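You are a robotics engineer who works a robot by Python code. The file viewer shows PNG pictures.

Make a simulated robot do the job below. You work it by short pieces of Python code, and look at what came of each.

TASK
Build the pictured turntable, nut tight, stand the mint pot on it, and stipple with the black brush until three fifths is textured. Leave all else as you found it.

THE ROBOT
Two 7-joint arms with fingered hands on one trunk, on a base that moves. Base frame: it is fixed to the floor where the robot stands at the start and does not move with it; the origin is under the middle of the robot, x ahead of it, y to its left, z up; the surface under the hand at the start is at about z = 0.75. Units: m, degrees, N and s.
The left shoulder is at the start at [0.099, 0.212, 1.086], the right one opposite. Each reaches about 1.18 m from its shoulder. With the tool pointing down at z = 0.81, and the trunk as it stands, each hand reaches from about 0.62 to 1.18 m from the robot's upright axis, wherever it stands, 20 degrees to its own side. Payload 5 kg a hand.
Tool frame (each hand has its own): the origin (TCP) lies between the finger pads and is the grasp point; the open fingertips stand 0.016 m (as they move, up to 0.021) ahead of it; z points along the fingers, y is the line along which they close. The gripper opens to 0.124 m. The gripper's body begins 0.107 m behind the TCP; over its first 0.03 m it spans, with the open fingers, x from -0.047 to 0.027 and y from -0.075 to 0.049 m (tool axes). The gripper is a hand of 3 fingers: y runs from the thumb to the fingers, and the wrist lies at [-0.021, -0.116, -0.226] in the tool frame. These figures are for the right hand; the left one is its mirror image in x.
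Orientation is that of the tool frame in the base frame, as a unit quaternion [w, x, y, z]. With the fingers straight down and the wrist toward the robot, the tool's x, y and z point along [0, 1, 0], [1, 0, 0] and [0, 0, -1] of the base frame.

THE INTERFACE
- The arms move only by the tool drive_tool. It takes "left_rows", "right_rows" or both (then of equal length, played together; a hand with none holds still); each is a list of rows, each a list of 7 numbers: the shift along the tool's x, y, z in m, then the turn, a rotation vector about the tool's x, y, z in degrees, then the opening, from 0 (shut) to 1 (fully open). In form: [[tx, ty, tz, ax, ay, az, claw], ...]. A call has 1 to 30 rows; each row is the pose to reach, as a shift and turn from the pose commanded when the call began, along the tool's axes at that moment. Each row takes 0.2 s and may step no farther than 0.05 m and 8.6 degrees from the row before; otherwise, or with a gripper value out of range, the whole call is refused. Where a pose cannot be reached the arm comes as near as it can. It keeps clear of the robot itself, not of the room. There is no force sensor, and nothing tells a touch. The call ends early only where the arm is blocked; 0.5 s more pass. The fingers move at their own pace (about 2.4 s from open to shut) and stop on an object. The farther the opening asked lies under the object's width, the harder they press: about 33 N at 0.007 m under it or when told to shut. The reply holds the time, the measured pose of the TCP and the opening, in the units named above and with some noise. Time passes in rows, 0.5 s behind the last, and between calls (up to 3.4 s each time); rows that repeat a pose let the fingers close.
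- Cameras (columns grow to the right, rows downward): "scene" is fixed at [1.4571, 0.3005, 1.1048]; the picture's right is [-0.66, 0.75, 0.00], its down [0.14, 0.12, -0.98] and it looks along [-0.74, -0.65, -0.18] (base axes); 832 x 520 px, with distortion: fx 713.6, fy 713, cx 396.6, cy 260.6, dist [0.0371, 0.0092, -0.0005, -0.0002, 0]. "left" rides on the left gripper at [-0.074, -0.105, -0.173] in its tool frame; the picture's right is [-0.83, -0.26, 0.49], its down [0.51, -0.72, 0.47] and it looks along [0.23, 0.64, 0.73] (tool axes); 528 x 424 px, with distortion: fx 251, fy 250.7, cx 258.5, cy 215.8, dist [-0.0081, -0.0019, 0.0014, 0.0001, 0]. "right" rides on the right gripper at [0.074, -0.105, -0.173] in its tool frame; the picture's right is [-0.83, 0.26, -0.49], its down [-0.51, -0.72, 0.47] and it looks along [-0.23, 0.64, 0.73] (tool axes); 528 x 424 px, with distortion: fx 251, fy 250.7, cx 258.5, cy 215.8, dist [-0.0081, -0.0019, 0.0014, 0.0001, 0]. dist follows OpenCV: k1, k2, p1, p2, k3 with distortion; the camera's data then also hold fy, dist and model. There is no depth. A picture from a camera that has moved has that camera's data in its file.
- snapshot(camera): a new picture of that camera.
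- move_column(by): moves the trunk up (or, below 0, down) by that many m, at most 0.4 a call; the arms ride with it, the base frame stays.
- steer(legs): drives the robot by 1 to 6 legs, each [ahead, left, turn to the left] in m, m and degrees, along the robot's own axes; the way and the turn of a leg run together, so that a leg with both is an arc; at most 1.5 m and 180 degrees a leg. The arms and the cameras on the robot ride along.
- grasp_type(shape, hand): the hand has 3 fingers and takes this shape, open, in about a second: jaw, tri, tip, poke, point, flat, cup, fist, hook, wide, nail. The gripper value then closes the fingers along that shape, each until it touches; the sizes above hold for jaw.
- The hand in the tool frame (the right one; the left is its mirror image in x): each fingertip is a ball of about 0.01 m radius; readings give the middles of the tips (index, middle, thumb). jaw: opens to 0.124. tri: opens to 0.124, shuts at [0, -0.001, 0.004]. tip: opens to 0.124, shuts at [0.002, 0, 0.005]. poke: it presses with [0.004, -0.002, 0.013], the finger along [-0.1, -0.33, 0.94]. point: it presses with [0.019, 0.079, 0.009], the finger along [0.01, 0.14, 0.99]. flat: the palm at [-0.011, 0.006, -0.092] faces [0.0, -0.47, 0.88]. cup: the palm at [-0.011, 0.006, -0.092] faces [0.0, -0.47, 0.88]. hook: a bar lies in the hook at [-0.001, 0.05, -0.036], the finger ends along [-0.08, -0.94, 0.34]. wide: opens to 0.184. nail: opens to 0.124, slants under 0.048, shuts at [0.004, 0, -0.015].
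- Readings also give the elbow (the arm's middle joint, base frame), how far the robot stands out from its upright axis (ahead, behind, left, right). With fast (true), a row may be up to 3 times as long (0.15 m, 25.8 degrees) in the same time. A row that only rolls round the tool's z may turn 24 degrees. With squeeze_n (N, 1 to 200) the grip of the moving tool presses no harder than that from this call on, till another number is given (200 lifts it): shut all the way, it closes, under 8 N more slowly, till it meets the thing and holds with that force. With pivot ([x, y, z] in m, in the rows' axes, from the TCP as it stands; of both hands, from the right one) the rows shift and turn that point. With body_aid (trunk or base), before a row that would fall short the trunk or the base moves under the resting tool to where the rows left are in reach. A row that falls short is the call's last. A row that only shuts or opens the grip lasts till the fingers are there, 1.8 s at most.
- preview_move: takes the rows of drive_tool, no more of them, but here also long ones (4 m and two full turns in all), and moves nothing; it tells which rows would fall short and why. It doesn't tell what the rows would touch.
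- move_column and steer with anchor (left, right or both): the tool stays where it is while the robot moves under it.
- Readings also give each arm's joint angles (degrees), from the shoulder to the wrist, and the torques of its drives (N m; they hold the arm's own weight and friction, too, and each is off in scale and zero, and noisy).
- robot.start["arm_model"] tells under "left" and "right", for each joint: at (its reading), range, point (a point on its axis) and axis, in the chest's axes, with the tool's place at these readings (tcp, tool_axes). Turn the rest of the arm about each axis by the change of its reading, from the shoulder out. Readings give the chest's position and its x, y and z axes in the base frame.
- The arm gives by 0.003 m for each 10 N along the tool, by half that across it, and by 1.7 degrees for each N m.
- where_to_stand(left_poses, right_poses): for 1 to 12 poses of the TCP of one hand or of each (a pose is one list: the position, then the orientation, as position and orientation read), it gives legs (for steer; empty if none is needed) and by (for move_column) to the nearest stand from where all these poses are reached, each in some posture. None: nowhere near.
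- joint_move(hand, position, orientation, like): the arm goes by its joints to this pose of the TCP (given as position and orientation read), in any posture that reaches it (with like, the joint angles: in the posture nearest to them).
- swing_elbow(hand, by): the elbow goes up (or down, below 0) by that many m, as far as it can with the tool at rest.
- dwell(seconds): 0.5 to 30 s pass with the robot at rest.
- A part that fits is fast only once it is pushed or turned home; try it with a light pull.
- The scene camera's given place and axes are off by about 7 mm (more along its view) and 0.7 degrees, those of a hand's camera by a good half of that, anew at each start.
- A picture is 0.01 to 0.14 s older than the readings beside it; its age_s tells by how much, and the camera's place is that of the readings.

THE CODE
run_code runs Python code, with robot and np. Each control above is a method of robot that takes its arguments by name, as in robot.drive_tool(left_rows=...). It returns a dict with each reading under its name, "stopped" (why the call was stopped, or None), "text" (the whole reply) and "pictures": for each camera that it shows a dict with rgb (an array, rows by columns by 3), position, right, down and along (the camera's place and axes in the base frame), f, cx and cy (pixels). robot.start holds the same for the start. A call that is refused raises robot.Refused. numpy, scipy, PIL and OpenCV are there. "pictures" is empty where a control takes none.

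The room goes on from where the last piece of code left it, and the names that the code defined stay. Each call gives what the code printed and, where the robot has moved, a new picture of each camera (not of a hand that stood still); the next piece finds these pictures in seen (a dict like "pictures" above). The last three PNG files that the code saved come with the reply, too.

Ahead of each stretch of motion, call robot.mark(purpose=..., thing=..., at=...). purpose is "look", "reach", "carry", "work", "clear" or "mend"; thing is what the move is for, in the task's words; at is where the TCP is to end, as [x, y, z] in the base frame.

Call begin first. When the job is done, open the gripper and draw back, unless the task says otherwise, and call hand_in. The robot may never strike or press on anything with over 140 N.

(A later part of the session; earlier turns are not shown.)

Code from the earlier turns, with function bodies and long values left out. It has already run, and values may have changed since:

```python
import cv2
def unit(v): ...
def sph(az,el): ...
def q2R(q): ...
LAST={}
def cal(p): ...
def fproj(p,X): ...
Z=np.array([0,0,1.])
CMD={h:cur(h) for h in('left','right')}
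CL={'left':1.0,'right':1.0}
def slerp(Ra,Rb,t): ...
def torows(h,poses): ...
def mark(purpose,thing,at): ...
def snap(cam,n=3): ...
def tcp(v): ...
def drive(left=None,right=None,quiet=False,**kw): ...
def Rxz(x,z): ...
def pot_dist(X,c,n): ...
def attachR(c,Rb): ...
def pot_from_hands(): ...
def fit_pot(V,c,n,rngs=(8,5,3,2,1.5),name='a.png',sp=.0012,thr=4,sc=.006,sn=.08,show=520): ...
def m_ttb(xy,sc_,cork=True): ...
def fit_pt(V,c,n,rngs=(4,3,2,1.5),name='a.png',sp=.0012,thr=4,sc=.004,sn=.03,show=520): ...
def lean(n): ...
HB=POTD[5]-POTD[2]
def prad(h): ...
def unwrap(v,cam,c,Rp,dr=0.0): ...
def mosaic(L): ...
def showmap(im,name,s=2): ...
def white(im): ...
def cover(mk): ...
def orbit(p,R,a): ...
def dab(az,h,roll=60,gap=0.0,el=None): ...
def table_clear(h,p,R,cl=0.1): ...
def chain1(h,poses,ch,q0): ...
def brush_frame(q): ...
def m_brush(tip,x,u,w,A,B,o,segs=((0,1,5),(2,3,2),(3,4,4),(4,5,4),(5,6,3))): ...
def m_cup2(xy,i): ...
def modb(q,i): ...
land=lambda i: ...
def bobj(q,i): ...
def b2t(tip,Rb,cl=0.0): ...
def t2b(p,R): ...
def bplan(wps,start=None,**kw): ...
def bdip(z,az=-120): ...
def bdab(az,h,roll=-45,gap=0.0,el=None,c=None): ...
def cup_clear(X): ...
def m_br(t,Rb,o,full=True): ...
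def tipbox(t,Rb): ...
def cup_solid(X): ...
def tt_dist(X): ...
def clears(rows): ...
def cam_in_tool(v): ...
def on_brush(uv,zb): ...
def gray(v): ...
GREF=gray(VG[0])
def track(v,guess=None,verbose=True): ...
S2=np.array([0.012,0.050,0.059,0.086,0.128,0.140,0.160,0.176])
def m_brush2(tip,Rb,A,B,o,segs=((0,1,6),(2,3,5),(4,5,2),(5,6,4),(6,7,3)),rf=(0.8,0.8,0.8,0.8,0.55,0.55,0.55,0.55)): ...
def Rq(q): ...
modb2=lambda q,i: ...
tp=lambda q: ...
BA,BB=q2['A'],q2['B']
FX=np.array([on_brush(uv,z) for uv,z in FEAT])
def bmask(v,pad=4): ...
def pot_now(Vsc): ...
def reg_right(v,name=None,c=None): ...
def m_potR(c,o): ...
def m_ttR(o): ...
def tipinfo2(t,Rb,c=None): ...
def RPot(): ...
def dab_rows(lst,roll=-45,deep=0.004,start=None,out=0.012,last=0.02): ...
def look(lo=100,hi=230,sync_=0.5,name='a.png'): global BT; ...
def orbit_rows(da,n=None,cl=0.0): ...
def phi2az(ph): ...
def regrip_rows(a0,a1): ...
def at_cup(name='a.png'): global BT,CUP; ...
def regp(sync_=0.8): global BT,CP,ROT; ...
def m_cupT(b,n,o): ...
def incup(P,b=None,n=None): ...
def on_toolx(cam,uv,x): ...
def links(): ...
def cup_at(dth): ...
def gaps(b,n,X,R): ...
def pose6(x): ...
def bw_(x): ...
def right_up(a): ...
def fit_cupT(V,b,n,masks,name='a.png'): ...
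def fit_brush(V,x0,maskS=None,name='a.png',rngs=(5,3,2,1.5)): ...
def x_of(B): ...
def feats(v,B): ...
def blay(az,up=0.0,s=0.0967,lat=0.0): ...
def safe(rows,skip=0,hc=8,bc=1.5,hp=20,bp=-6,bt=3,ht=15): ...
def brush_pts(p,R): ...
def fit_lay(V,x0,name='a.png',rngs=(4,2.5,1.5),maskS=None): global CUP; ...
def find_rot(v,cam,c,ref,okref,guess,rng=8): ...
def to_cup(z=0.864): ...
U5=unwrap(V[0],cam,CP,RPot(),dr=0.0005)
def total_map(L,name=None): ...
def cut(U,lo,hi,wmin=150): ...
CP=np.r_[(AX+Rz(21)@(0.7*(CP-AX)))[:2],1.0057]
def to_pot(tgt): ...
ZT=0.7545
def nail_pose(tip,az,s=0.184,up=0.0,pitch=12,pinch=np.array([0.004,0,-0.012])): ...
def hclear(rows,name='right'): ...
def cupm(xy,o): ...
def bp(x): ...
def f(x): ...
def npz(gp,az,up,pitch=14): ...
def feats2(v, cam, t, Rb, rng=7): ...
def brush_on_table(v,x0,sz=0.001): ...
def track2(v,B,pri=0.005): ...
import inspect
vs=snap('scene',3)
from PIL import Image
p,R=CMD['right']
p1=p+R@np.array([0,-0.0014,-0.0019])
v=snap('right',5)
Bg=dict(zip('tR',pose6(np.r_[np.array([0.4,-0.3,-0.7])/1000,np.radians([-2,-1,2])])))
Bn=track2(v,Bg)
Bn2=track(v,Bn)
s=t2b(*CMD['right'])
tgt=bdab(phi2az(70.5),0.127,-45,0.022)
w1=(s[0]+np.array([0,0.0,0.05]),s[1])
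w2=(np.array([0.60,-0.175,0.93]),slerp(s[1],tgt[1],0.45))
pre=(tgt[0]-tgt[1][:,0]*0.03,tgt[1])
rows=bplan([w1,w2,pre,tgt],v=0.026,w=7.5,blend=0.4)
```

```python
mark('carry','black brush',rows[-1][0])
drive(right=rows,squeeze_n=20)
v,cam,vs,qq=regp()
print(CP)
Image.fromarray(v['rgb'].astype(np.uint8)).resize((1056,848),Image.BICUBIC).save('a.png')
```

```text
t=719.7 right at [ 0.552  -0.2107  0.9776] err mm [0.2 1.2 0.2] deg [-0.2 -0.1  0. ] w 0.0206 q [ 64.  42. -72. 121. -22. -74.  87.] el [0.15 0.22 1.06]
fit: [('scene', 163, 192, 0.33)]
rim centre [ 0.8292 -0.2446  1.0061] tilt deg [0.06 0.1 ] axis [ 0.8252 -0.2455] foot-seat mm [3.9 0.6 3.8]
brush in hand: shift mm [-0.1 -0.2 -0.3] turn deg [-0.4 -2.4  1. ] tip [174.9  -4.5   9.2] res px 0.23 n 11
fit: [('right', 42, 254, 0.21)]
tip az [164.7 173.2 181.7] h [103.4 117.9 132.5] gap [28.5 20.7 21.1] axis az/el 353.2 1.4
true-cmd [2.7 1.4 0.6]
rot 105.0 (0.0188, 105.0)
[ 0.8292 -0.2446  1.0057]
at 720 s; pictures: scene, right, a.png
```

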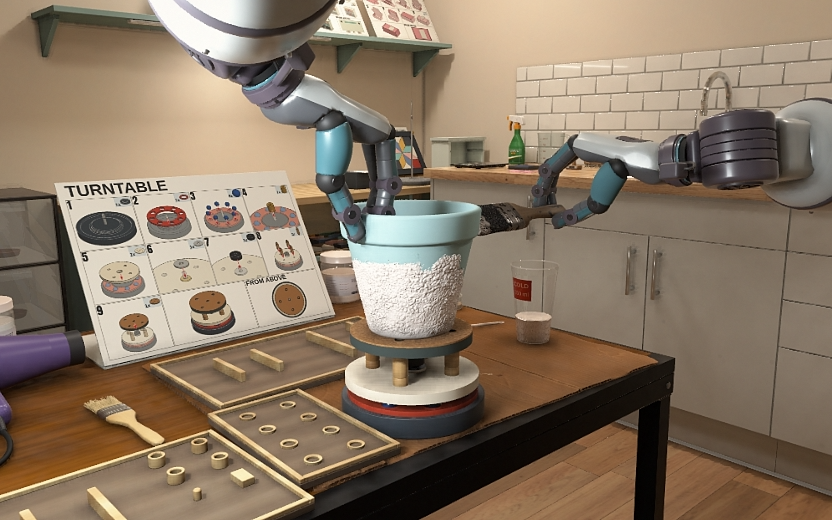

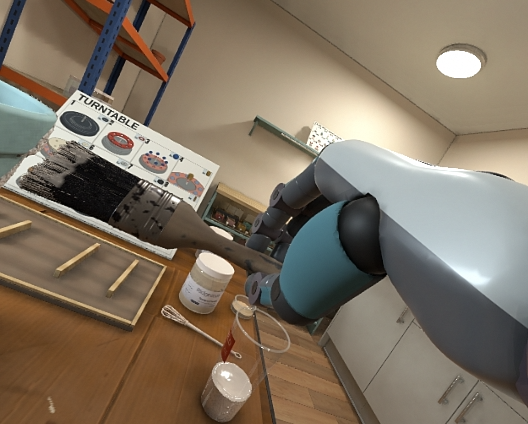

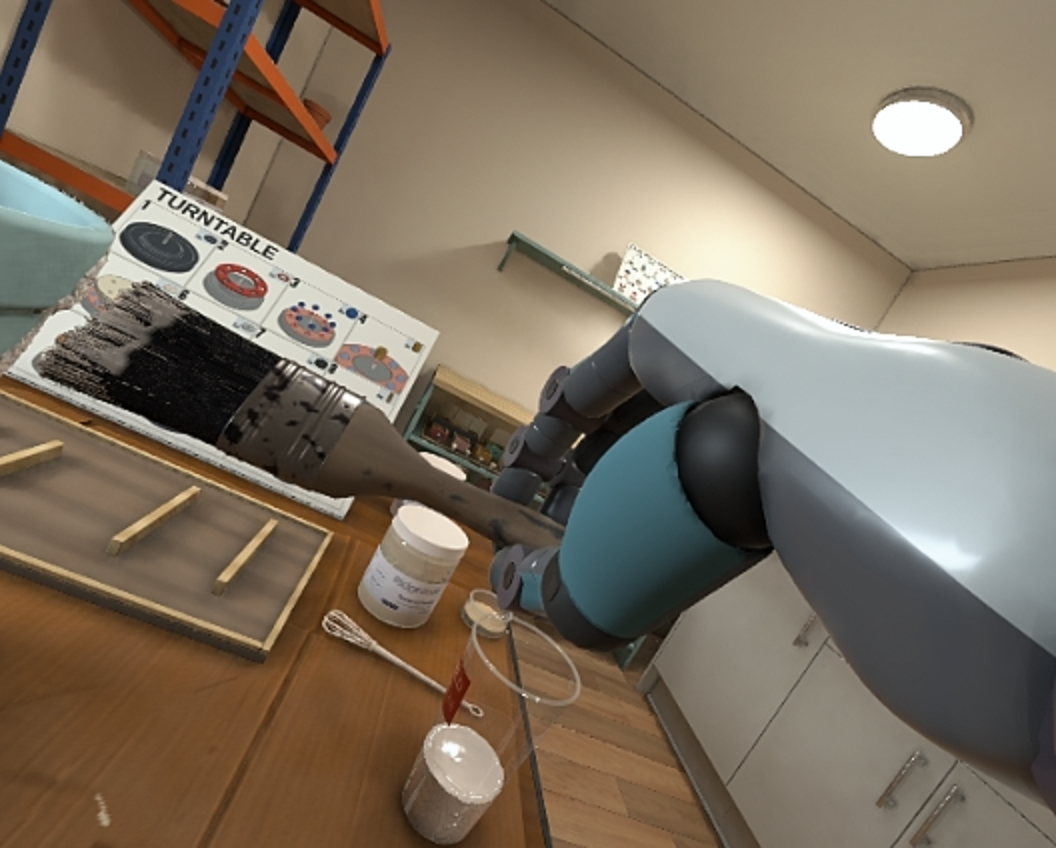

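```python
az=phi2az(70.5)
rows=dab_rows([(az,0.127),(az,0.087),(az,0.059)],deep=0.0033,last=0)
safe(rows)
mark('work','mint pot',rows[-1][0])
drive(right=rows,squeeze_n=20)
v,cam,vs,qq=regp()
Image.fromarray(v['rgb'].astype(np.uint8)).resize((1056,848),Image.BICUBIC).save('a.png')
```

```text
18 {'hand-cup': 56.0, 'brush-cup': 60.0, 'hand-pot': 145.0, 'brush-pot': -4.0, 'brush-tt': 36.0, 'hand-table': 102.0}
t=723.8 right at [ 0.5823 -0.2153  0.8802] err mm [-2.1 -0.1 -1.5] deg [-0.2  0.1  0.2] w 0.0186 q [ 56.  38. -73. 111. -35. -66. 105.] el [0.18 0.24 1.  ]
fit: [('scene', 165, 192, 0.33)]
rim centre [ 0.8299 -0.2437  1.0061] tilt deg [0.07 0.03] axis [ 0.8251 -0.2454] foot-seat mm [4.6 1.6 3.8]
brush in hand: shift mm [-0.2  0.1  0.2] turn deg [-1.4 -6.3 -0.3] tip [173.8  -7.9  21.8] res px 0.21 n 10
fit: [('right', 52, 254, 0.48)]
tip az [169.3 180.6 190.5] h [27.3 42.1 57. ] gap [16.1 15.9 18.4] axis az/el 351.8 9.1
true-cmd [-1.7 -2.5 -2.9]
rot 105.0 (0.0181, 104.5)
at 724 s; pictures: scene, right, a.png
```

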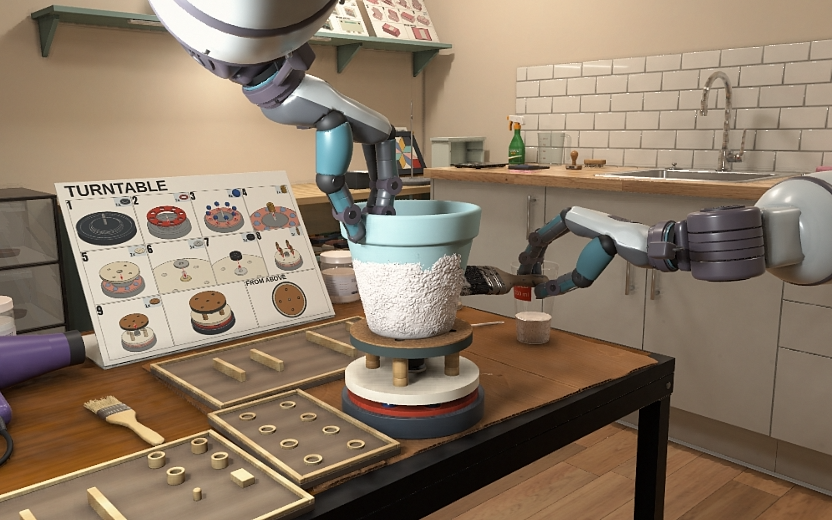

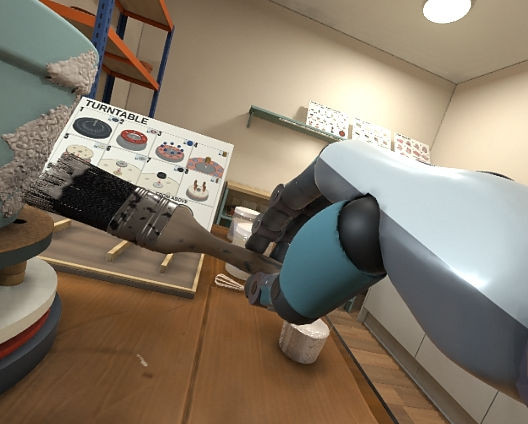

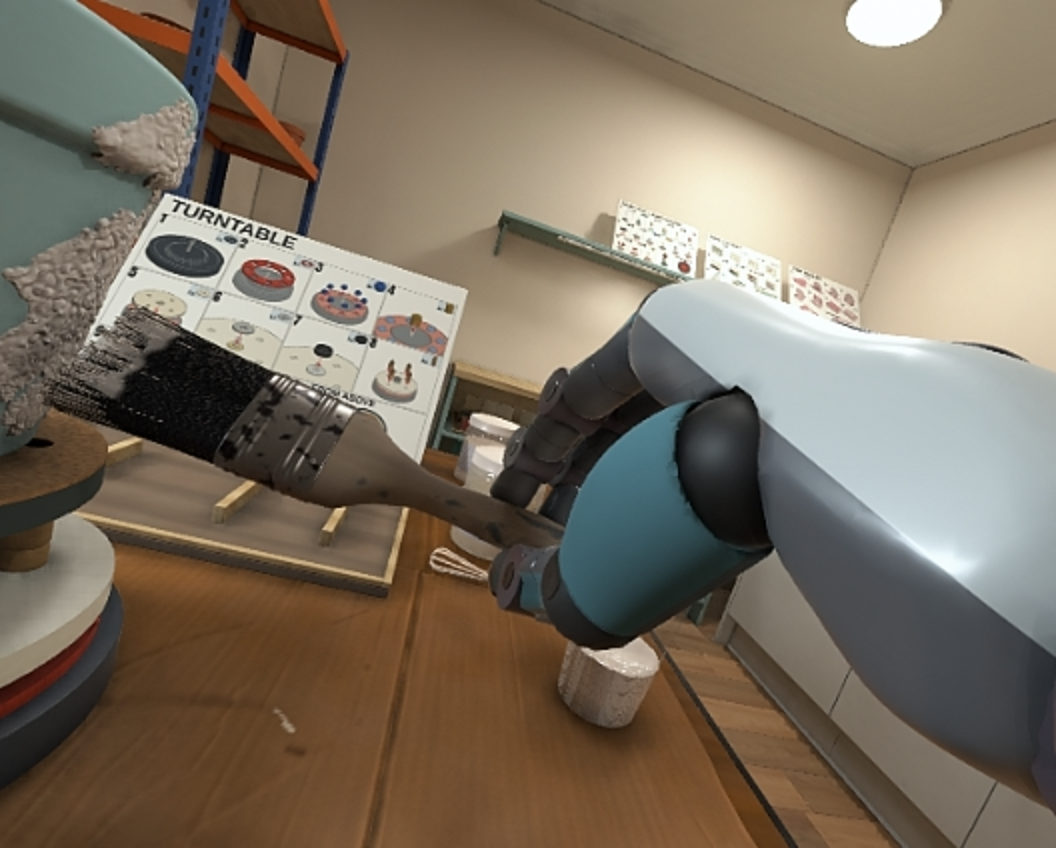

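```python
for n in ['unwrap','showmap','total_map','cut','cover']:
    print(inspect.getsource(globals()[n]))
p,R=np.array(LAST['right_position']),q2R(LAST['right_orientation'])
print(LAST['right_fingertips'])
ft=np.array(LAST['right_fingertips']); print(((ft-p)@R*1000).round(1) if np.abs(ft).max()>0.2 else ft*1000)
U6=unwrap(v,cam,CP,RPot(),dr=0.0005)
showmap(U6,'b.png') if 'name' in inspect.signature(showmap).parameters else None
```

```text
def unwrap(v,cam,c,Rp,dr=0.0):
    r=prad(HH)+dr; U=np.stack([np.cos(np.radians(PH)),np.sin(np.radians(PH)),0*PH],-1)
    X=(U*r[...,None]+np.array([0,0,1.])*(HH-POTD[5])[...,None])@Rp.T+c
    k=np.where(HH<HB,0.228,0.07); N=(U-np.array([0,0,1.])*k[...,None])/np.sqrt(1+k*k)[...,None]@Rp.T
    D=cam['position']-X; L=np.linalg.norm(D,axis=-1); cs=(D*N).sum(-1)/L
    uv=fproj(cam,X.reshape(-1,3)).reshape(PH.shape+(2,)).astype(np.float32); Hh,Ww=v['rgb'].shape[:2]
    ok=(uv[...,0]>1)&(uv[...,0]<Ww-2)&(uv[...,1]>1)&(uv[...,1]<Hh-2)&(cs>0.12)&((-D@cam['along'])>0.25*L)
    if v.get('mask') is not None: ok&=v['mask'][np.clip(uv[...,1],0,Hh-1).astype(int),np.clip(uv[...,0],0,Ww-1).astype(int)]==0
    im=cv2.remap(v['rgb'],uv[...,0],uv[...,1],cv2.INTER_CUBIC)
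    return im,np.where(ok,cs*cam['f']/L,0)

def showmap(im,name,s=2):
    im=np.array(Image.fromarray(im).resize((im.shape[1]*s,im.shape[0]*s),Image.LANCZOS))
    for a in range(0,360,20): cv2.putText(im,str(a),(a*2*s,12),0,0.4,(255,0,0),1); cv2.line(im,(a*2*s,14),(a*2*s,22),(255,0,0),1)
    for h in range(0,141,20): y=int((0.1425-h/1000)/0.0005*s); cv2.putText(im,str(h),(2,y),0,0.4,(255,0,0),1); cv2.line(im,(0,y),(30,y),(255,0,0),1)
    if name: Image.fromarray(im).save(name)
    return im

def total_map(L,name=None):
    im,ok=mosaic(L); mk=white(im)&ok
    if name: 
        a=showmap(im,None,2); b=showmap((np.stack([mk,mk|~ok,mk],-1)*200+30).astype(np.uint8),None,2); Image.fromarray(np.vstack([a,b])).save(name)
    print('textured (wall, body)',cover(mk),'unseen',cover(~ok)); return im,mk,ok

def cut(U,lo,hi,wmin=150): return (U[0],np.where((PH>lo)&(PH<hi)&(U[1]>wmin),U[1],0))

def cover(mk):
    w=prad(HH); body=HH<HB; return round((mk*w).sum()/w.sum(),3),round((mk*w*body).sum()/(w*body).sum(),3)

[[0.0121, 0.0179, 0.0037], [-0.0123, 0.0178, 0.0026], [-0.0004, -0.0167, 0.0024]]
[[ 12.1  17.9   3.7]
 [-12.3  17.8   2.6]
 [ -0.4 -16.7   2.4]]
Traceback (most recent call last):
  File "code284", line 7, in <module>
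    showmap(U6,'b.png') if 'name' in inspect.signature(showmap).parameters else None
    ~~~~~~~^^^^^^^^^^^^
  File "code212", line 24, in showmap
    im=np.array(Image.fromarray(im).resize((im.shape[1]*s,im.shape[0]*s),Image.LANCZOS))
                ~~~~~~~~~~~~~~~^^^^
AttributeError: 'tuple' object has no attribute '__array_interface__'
at 724 s; pictures: none, as the robot has not moved
```

```python
im=np.where((U6[1]>0)[...,None],U6[0],0).astype(np.uint8)
a=showmap(im,None,2)[:,:720]
b=showmap(np.where((U5[1]>0)[...,None],U5[0],0).astype(np.uint8),None,2)[:,:720]
Image.fromarray(np.hstack([a,b])).save('b.png'); print(HB)
```

```text
0.11238471899371344
at 724 s; pictures: b.png
```

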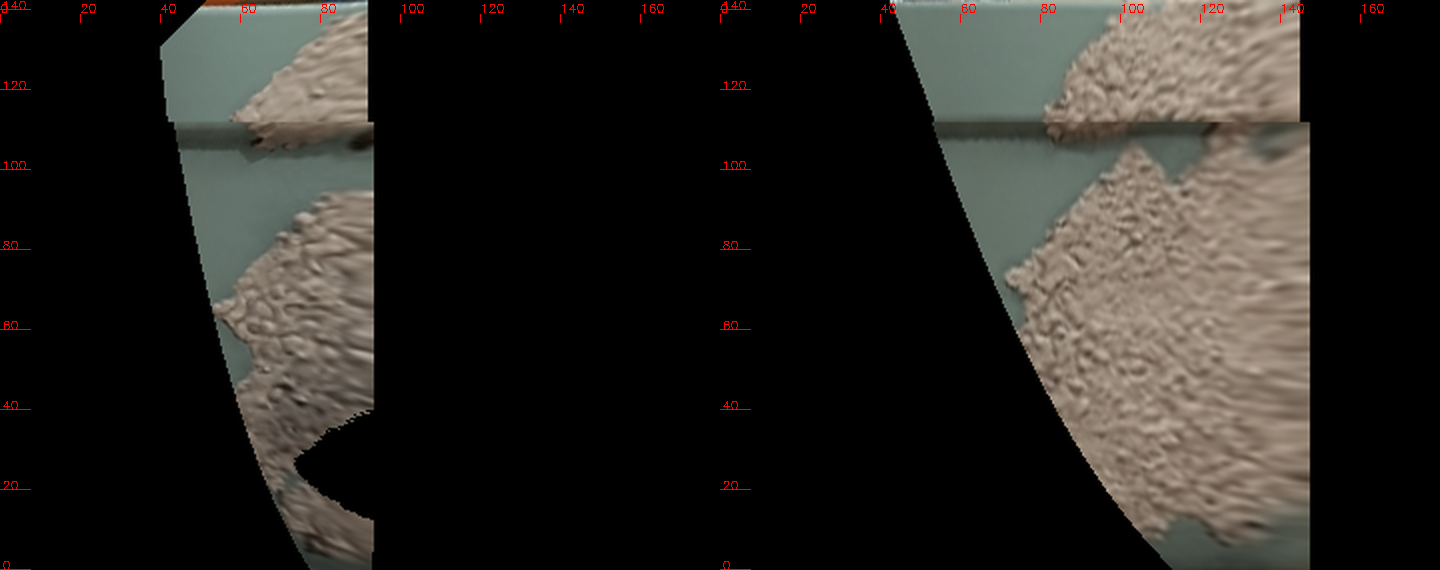

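```python
az=phi2az(64)
rows=dab_rows([(az,0.029)],deep=0.0033,last=0)
safe(rows,bt=4)
ol=orbit_rows(22); print(robot.preview_move(left_rows=torows('left',ol))['text'][:200])
mark('work','mint pot',rows[-1][0])
drive(right=rows,squeeze_n=20)
v=snap('right',4); BT=track(v)
print(pot_dist(brush_pts(*CMD['right']),CP,Z).min(), tt_dist(brush_pts(*CMD['right'])).min())
```

```text
6 {'hand-cup': 60.0, 'brush-cup': 67.0, 'hand-pot': 151.0, 'brush-pot': -2.0, 'brush-tt': 6.0, 'hand-table': 72.0}
every row is in reach
left fingertips at the last pose, as now bent (base frame): [[0.887, -0.209, 0.988], [0.894, -0.231, 0.988], [0.909, -0.213, 0.987]]
t=725.5 right at [ 0.5978 -0.1848  0.8524] err mm [1.3 2.9 0.5] deg [-0.1 -0.   0.1] w 0.014 q [ 52.  35. -73. 111. -40. -72. 109.] el [0.2  0.26 0.97]
brush in hand: shift mm [-1.  -0.   1.2] turn deg [ 0.4 -8.7  1. ] tip [172.2  -4.4  29.7] res px 0.26 n 10
0.01327552242002367 0.0025441138733598434
at 726 s; pictures: scene, right
```

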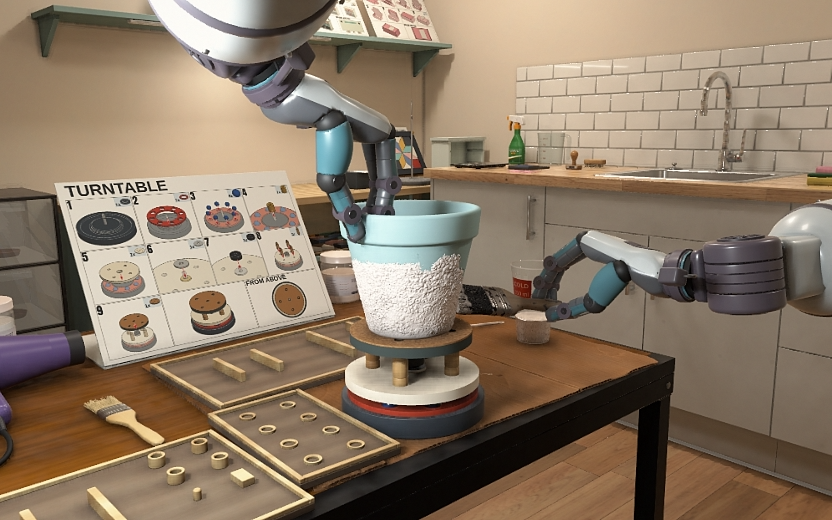

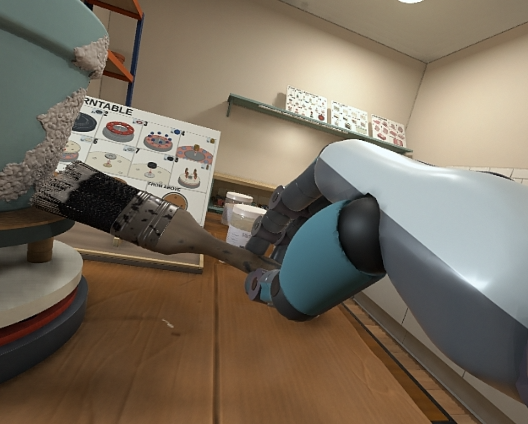

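```python
print(np.array(LAST['right_fingertips'])*1000, LAST['right_width'])
v=snap('right',6); vs=snap('scene',6); vl=snap('left',3)
print(np.array(LAST['right_fingertips'])*1000, LAST['right_width'])
B2=track2(v,BT)
a=np.array(Image.fromarray(v['rgb'][170:340,160:330]).resize((680,680),Image.BICUBIC))
b=np.array(Image.fromarray(vs['rgb'][230:340,490:600]).resize((680,680),Image.BICUBIC))
Image.fromarray(np.hstack([a,b])).save('a.png')
print(BA,BB)
```

```text
[[ 11.4  16.8   4.1]
 [-13.8  15.5   2.5]
 [  1.  -14.7   2.7]] 0.014
[[ 11.4  16.8   4.1]
 [-13.8  15.5   2.5]
 [  1.  -14.7   2.7]] 0.014
in hand [-0.8  0.3  2.6] [ 0.5 -8.4  0.9] res 0.19 n 10 sd [0.1 0.7 1.3 1.  0.7 0.4]
[0.0229 0.0211 0.0217 0.0221 0.0064 0.0056 0.0071 0.0081] [0.0083 0.0072 0.0077 0.0078 0.0052 0.0057 0.006  0.0056]
at 726 s; pictures: a.png
```

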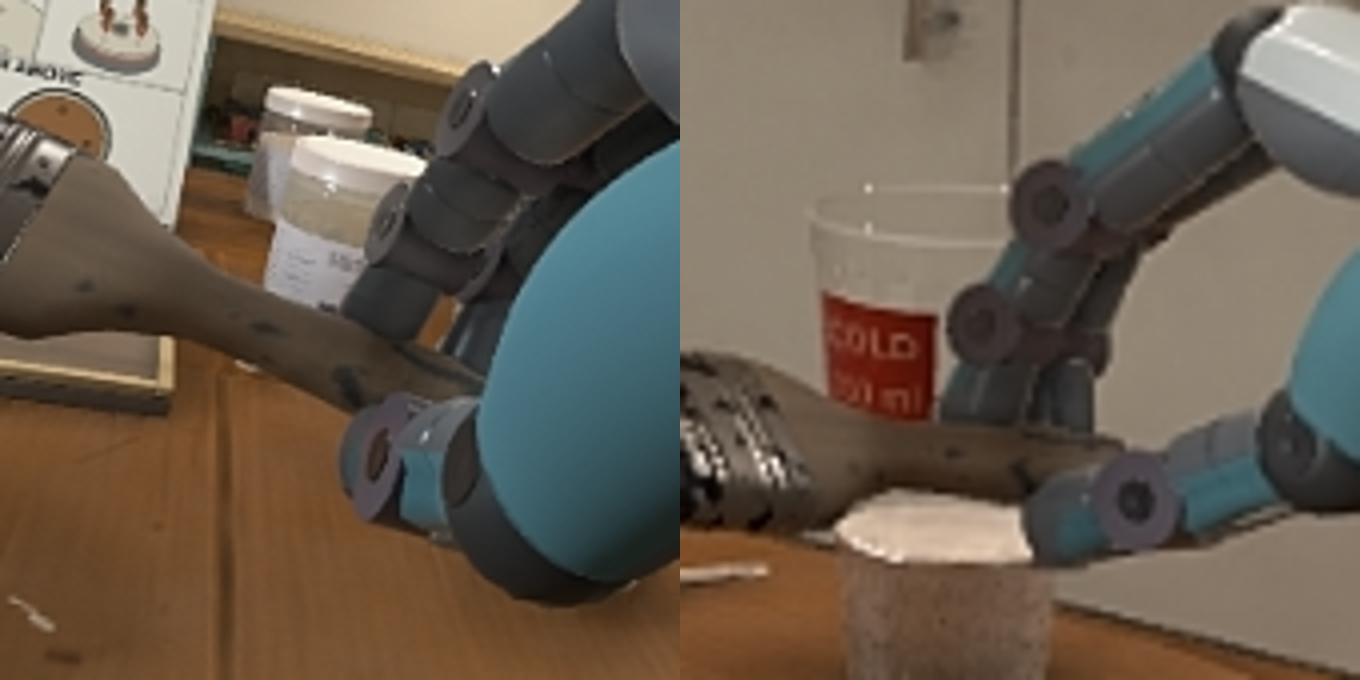

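```python
print(S2)
Xh,Rh=tcp(v); cs=cal(vs); cr=cal(v)
ft=np.array(LAST['right_fingertips'])
def circ(c,r,o,n=24):
    d=unit(c-o); a=unit(np.cross(d,Z)); b=np.cross(d,a); return np.array([c+r*(a*np.cos(t)+b*np.sin(t)) for t in np.linspace(0,2*np.pi,n)])
def show(vv,c,box,B,s=7):
    x0,y0,x1,y1=box; im=np.array(Image.fromarray(vv['rgb'][y0:y1,x0:x1]).resize(((x1-x0)*s,(y1-y0)*s),Image.BICUBIC))
    def P(X): return ((fproj(c,np.array(X))-[x0,y0]+0.5)*s).round().astype(np.int32)
    for f_ in ft: cv2.polylines(im,[P(circ(Xh+Rh@f_,0.01,c['position']))],False,(255,255,0),1)
    for k in m_brush2(Xh+Rh@B['t'],Rh@B['R'],BA,BB,c['position']): cv2.polylines(im,[P([k[1],k[2]])],False,(0,255,0),1)
    return im
a=show(vs,cs,(450,260,590,340),BT,8); b=show(v,cr,(100,180,310,320),BT,5)
W=max(a.shape[1],b.shape[1]); pad=lambda i:np.pad(i,((0,0),(0,W-i.shape[1]),(0,0)))
Image.fromarray(np.vstack([pad(a),pad(b)])).save('a.png'); print(Rh.round(2))
```

```text
[0.012 0.05  0.059 0.086 0.128 0.14  0.16  0.176]
[[ 0.93 -0.36  0.12]
 [-0.17 -0.68 -0.71]
 [ 0.33  0.64 -0.69]]
at 726 s; pictures: a.png
```

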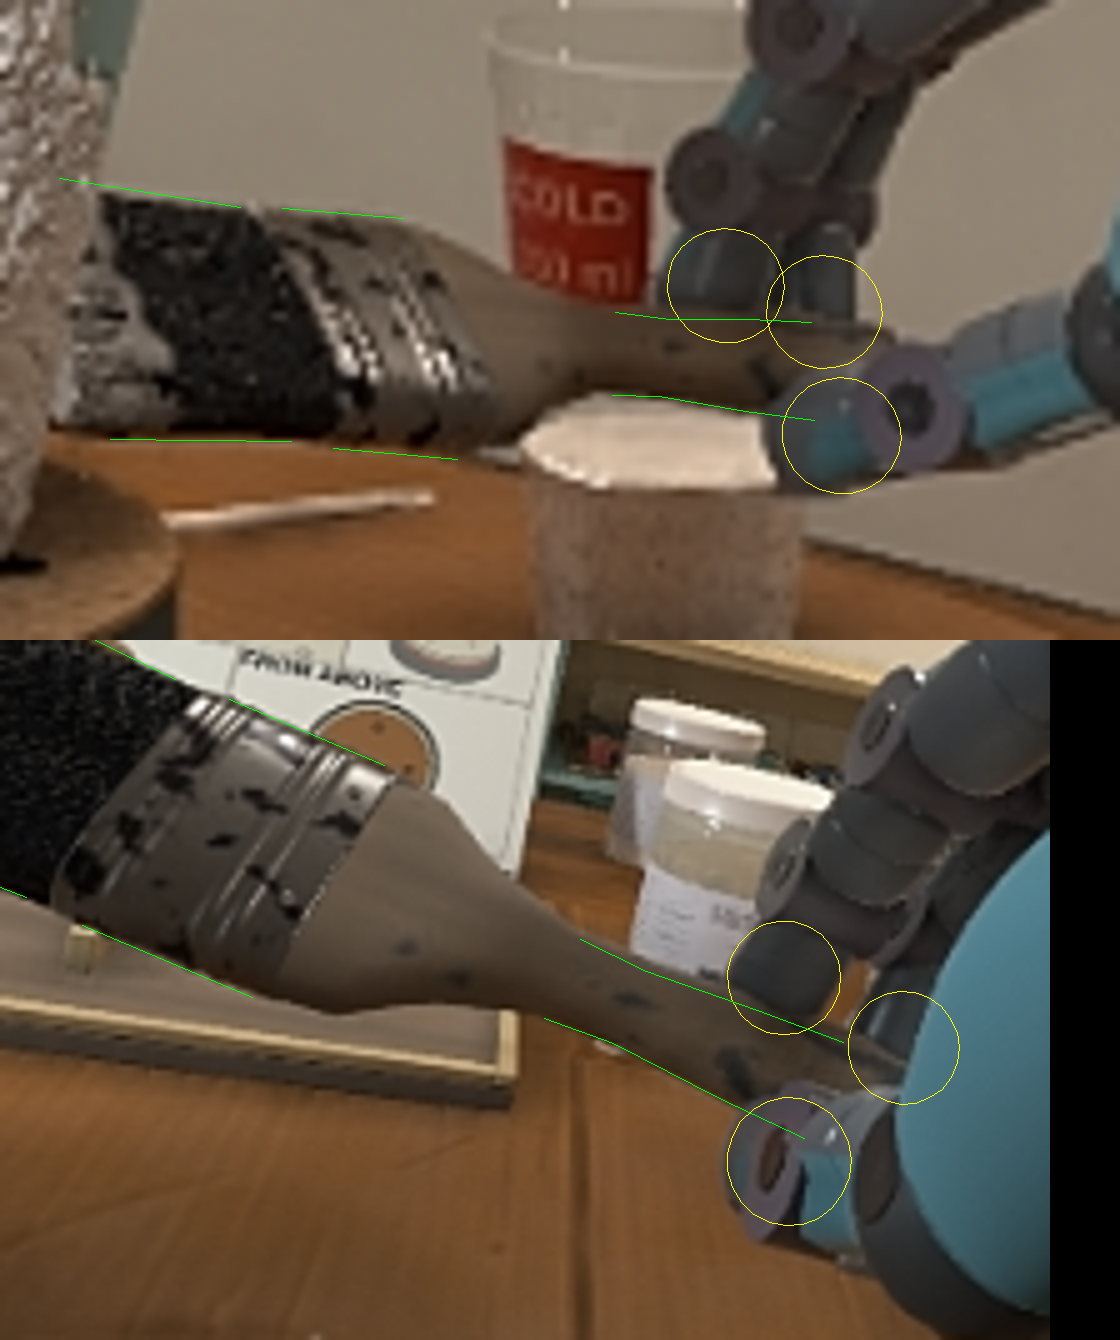

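```python
xg=np.r_[np.array([-0.9,0.1,2.2])/1000,np.radians([0.5,-8.5,0.9])]
BT=dict(zip('tR',pose6(xg)))
s=t2b(*CMD['right']); print(s[0])
REST=(np.array([0.5465,-0.166,0.7615]),Rxz(sph(-7.0,0.3),-Z))
w1=(s[0]+np.array([-0.06,0.015,0.004]),slerp(s[1],REST[1],0.2))
w2=(REST[0]+np.array([0.004,0,0.026]),REST[1])
fin=(REST[0]+Z*0.0015,REST[1])
rows=bplan([w1,w2,fin],v=0.04,w=8.0,blend=0.5,v0=0.5,v1=0.25,acc=0.35)
print(np.array([r[0] for r in rows]).round(3))
print(np.array([t2b(r[0],r[1])[0] for r in rows]).round(3))
print(hclear([(r[0],r[1],0.15) for r in rows]))
print(np.array([[cup_clear(brush_pts(r[0],r[1])),tt_dist(brush_pts(r[0],r[1])).min(),brush_pts(r[0],r[1])[:,2].min()-ZT] for r in rows]).T.round(3))
rr=np.array(torows('right',rows)); print(np.linalg.norm(np.diff(np.vstack([np.zeros(3),rr[:,:3]]),axis=0),axis=1).round(3))
print(robot.preview_move(right_rows=torows('right',rows))['text'])
```

```text
[ 0.7614 -0.2362  0.885 ]
[[ 0.577 -0.184  0.856]
 [ 0.545 -0.177  0.861]
 [ 0.509 -0.169  0.854]
 [ 0.477 -0.162  0.84 ]
 [ 0.445 -0.156  0.825]
 [ 0.414 -0.15   0.81 ]
 [ 0.384 -0.145  0.795]
 [ 0.374 -0.144  0.776]
 [ 0.373 -0.144  0.767]]
[[ 0.743 -0.232  0.886]
 [ 0.712 -0.223  0.886]
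 [ 0.678 -0.212  0.873]
 [ 0.647 -0.201  0.853]
 [ 0.617 -0.19   0.832]
 [ 0.587 -0.179  0.812]
 [ 0.558 -0.169  0.792]
 [ 0.548 -0.166  0.772]
 [ 0.546 -0.166  0.763]]
[[ 69.  57.  52.  51.  56.  73.  92. 101. 103.]
 [185. 210. 234. 257. 279. 302. 323. 332. 335.]
 [155. 190. 222. 250. 279. 309. 339. 348. 346.]
 [ 75.  80.  75.  63.  50.  37.  26.  13.   9.]]
[[ 0.084  0.074  0.072  0.074  0.067  0.068  0.074  0.077  0.078]
 [ 0.007  0.037  0.073  0.099  0.126  0.157  0.186  0.196  0.198]
 [ 0.084  0.09   0.084  0.071  0.058  0.044  0.029  0.009 -0.   ]]
[0.02  0.034 0.037 0.036 0.035 0.035 0.034 0.021 0.01 ]
every row is in reach
right fingertips at the last pose, as now bent (base frame): [[0.382, -0.159, 0.765], [0.359, -0.156, 0.762], [0.376, -0.129, 0.765]]
at 726 s; pictures: scene
```

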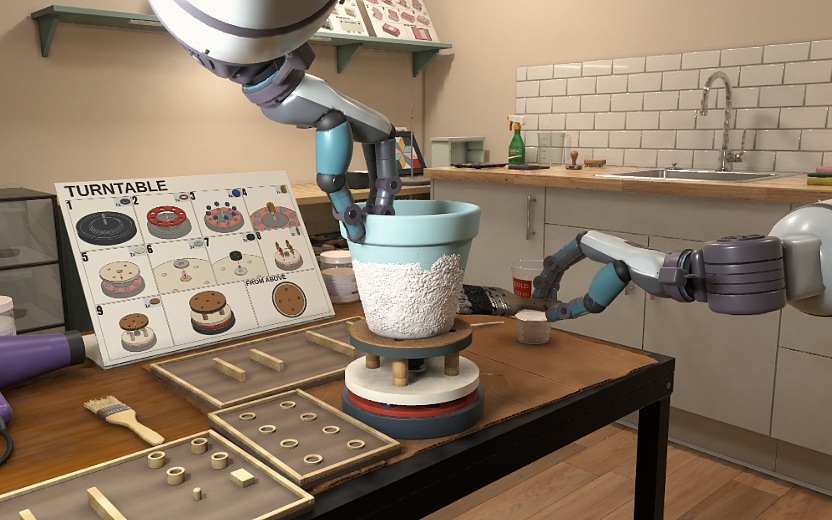

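```python
fin=(REST[0]+Z*0.0003,REST[1])
rows=bplan([w1,w2,fin],v=0.04,w=8.0,blend=0.5,v0=0.5,v1=0.25,acc=0.35)
hc=hclear([(r[0],r[1],0.15) for r in rows]); assert hc.min()>5
mark('mend','black brush',rows[-1][0])
drive(right=rows,squeeze_n=16)
v=snap('right',5); vs=snap('scene',4)
print(np.array(LAST['right_fingertips'])*1000, LAST['right_width'])
B2=track2(v,BT); Xh,Rh=tcp(v); print(Xh, Xh+Rh@B2['t'], (Rh@B2['R']).round(3))
Image.fromarray(v['rgb']).resize((1056,848),Image.BICUBIC).save('a.png')
```

```text
t=728.4 right at [ 0.3724 -0.1423  0.7644] err mm [-0.4  2.  -1.1] deg [-0.2  0.   0.1] w 0.0132 q [ 66.  59. -78. 106.  29. -48.  73.] el [0.06 0.29 1.14]
[[ 11.9  15.2   4.8]
 [-12.8  15.    3.4]
 [  1.  -14.7   2.7]] 0.0132
in hand [-0.8 -0.1  2.3] [-1.4 -7.9  2.1] res 0.18 n 11 sd [0.1 0.5 0.9 1.  0.7 0.3]
[ 0.3706 -0.1435  0.7658] [ 0.544  -0.1686  0.7635] [[ 0.99  -0.143  0.009]
 [-0.142 -0.989 -0.038]
 [ 0.014  0.037 -0.999]]
at 728 s; pictures: scene, right, a.png
```

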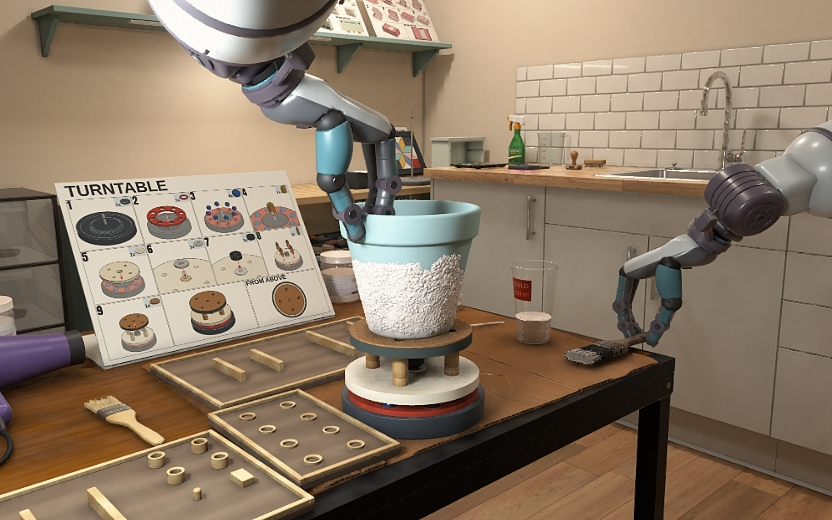

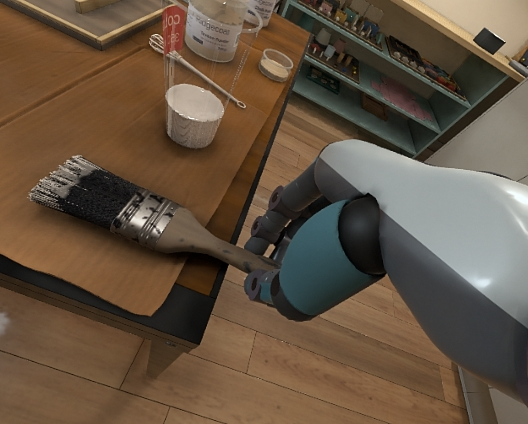

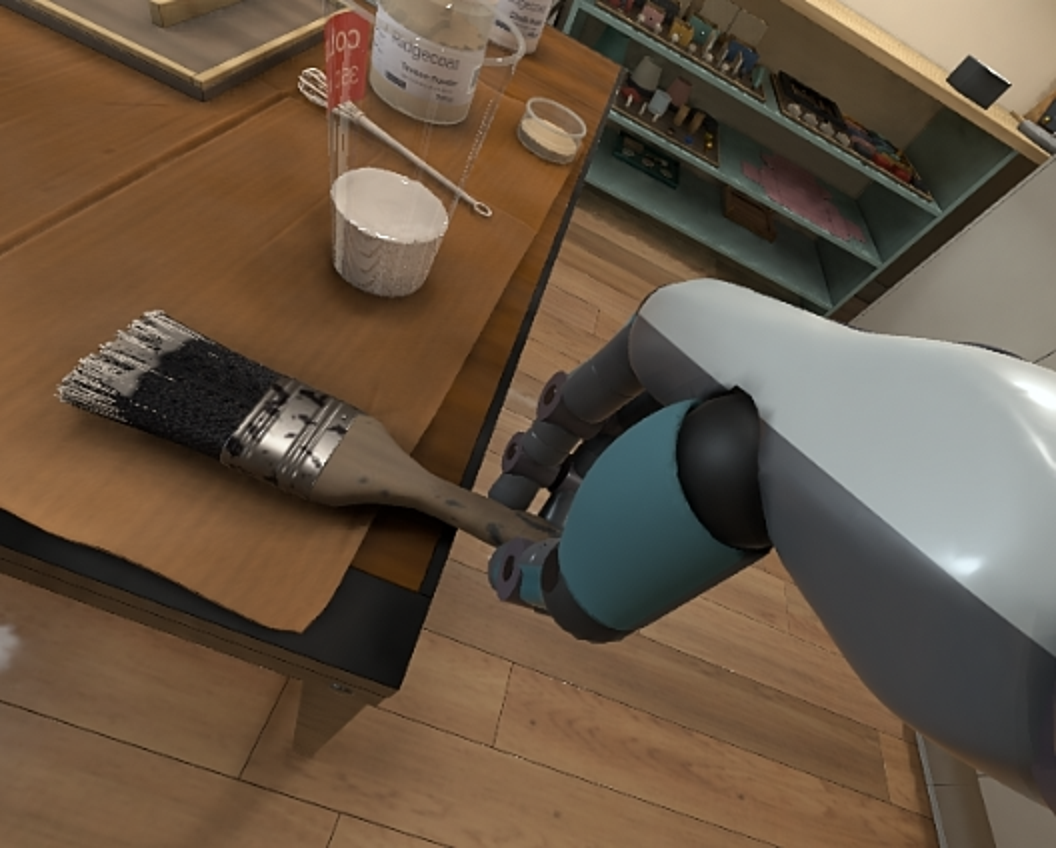

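```python
vs=snap('scene',10); v=snap('right',5)
Xh,Rh=tcp(v); cs=cal(vs); cr=cal(v); ft=np.array(LAST['right_fingertips'])
a=show(vs,cs,(595,300,675,360),B2,14)
x0,y0,x1,y1=(595,300,675,360)
b=np.array(Image.fromarray(vs['rgb'][y0:y1,x0:x1]).resize(((x1-x0)*14,(y1-y0)*14),Image.LANCZOS))
b=np.clip((b/255.)**0.7*290,0,255).astype(np.uint8)
Image.fromarray(a).save('a.png'); Image.fromarray(b).save('b.png')
```

```text
at 728 s; pictures: a.png, b.png
```

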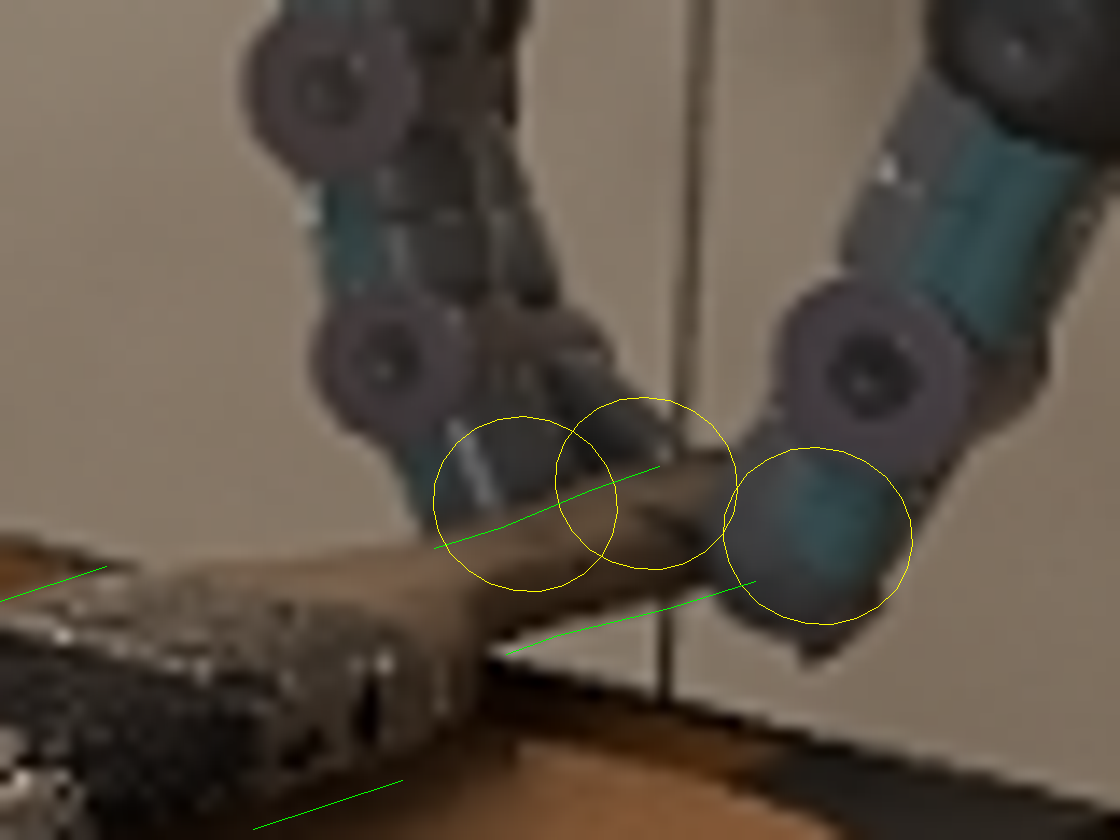

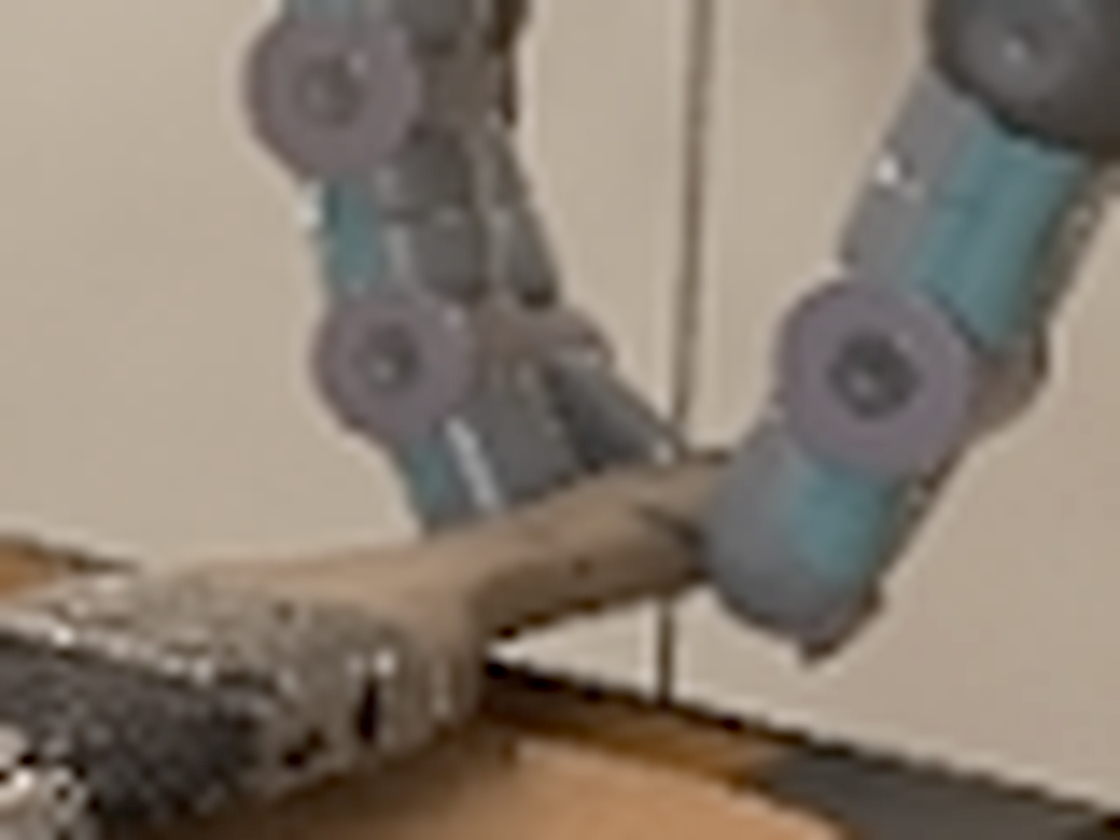

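```python
g=gray(v); box=(180,200,310,325); s=6
def up(g_): 
    a=np.array(Image.fromarray(np.clip(g_[box[1]:box[3],box[0]:box[2]],0,255).astype(np.uint8)).resize(((box[2]-box[0])*s,(box[3]-box[1])*s),Image.BICUBIC)); a=np.clip((a/255.)**0.6*300,0,255).astype(np.uint8); a=np.stack([a]*3,-1)
    for x in range(190,310,20): cv2.line(a,((x-box[0])*s,0),((x-box[0])*s,a.shape[0]),(0,160,255),1)
    for y in range(210,325,20): cv2.line(a,(0,(y-box[1])*s),(a.shape[1],(y-box[1])*s),(0,160,255),1)
    return a
print(GREF.max(),g.max())
Image.fromarray(np.hstack([up(GREF),up(g)])).save('a.png')
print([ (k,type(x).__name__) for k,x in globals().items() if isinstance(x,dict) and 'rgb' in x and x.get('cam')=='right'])
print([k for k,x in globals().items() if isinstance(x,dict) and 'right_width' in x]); print(v.keys()); print(FX.round(4))
```

```text
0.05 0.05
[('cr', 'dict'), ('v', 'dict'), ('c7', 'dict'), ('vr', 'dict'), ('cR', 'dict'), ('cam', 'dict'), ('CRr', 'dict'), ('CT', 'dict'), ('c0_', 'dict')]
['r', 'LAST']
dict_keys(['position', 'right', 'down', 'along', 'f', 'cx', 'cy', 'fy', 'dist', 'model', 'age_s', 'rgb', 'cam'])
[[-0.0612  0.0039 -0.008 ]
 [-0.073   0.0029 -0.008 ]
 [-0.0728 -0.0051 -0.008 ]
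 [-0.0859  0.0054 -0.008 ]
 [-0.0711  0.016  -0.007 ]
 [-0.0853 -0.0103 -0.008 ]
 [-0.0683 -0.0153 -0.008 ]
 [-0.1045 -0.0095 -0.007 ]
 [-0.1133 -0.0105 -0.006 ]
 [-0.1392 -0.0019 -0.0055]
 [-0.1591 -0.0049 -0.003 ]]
at 728 s; pictures: a.png
```

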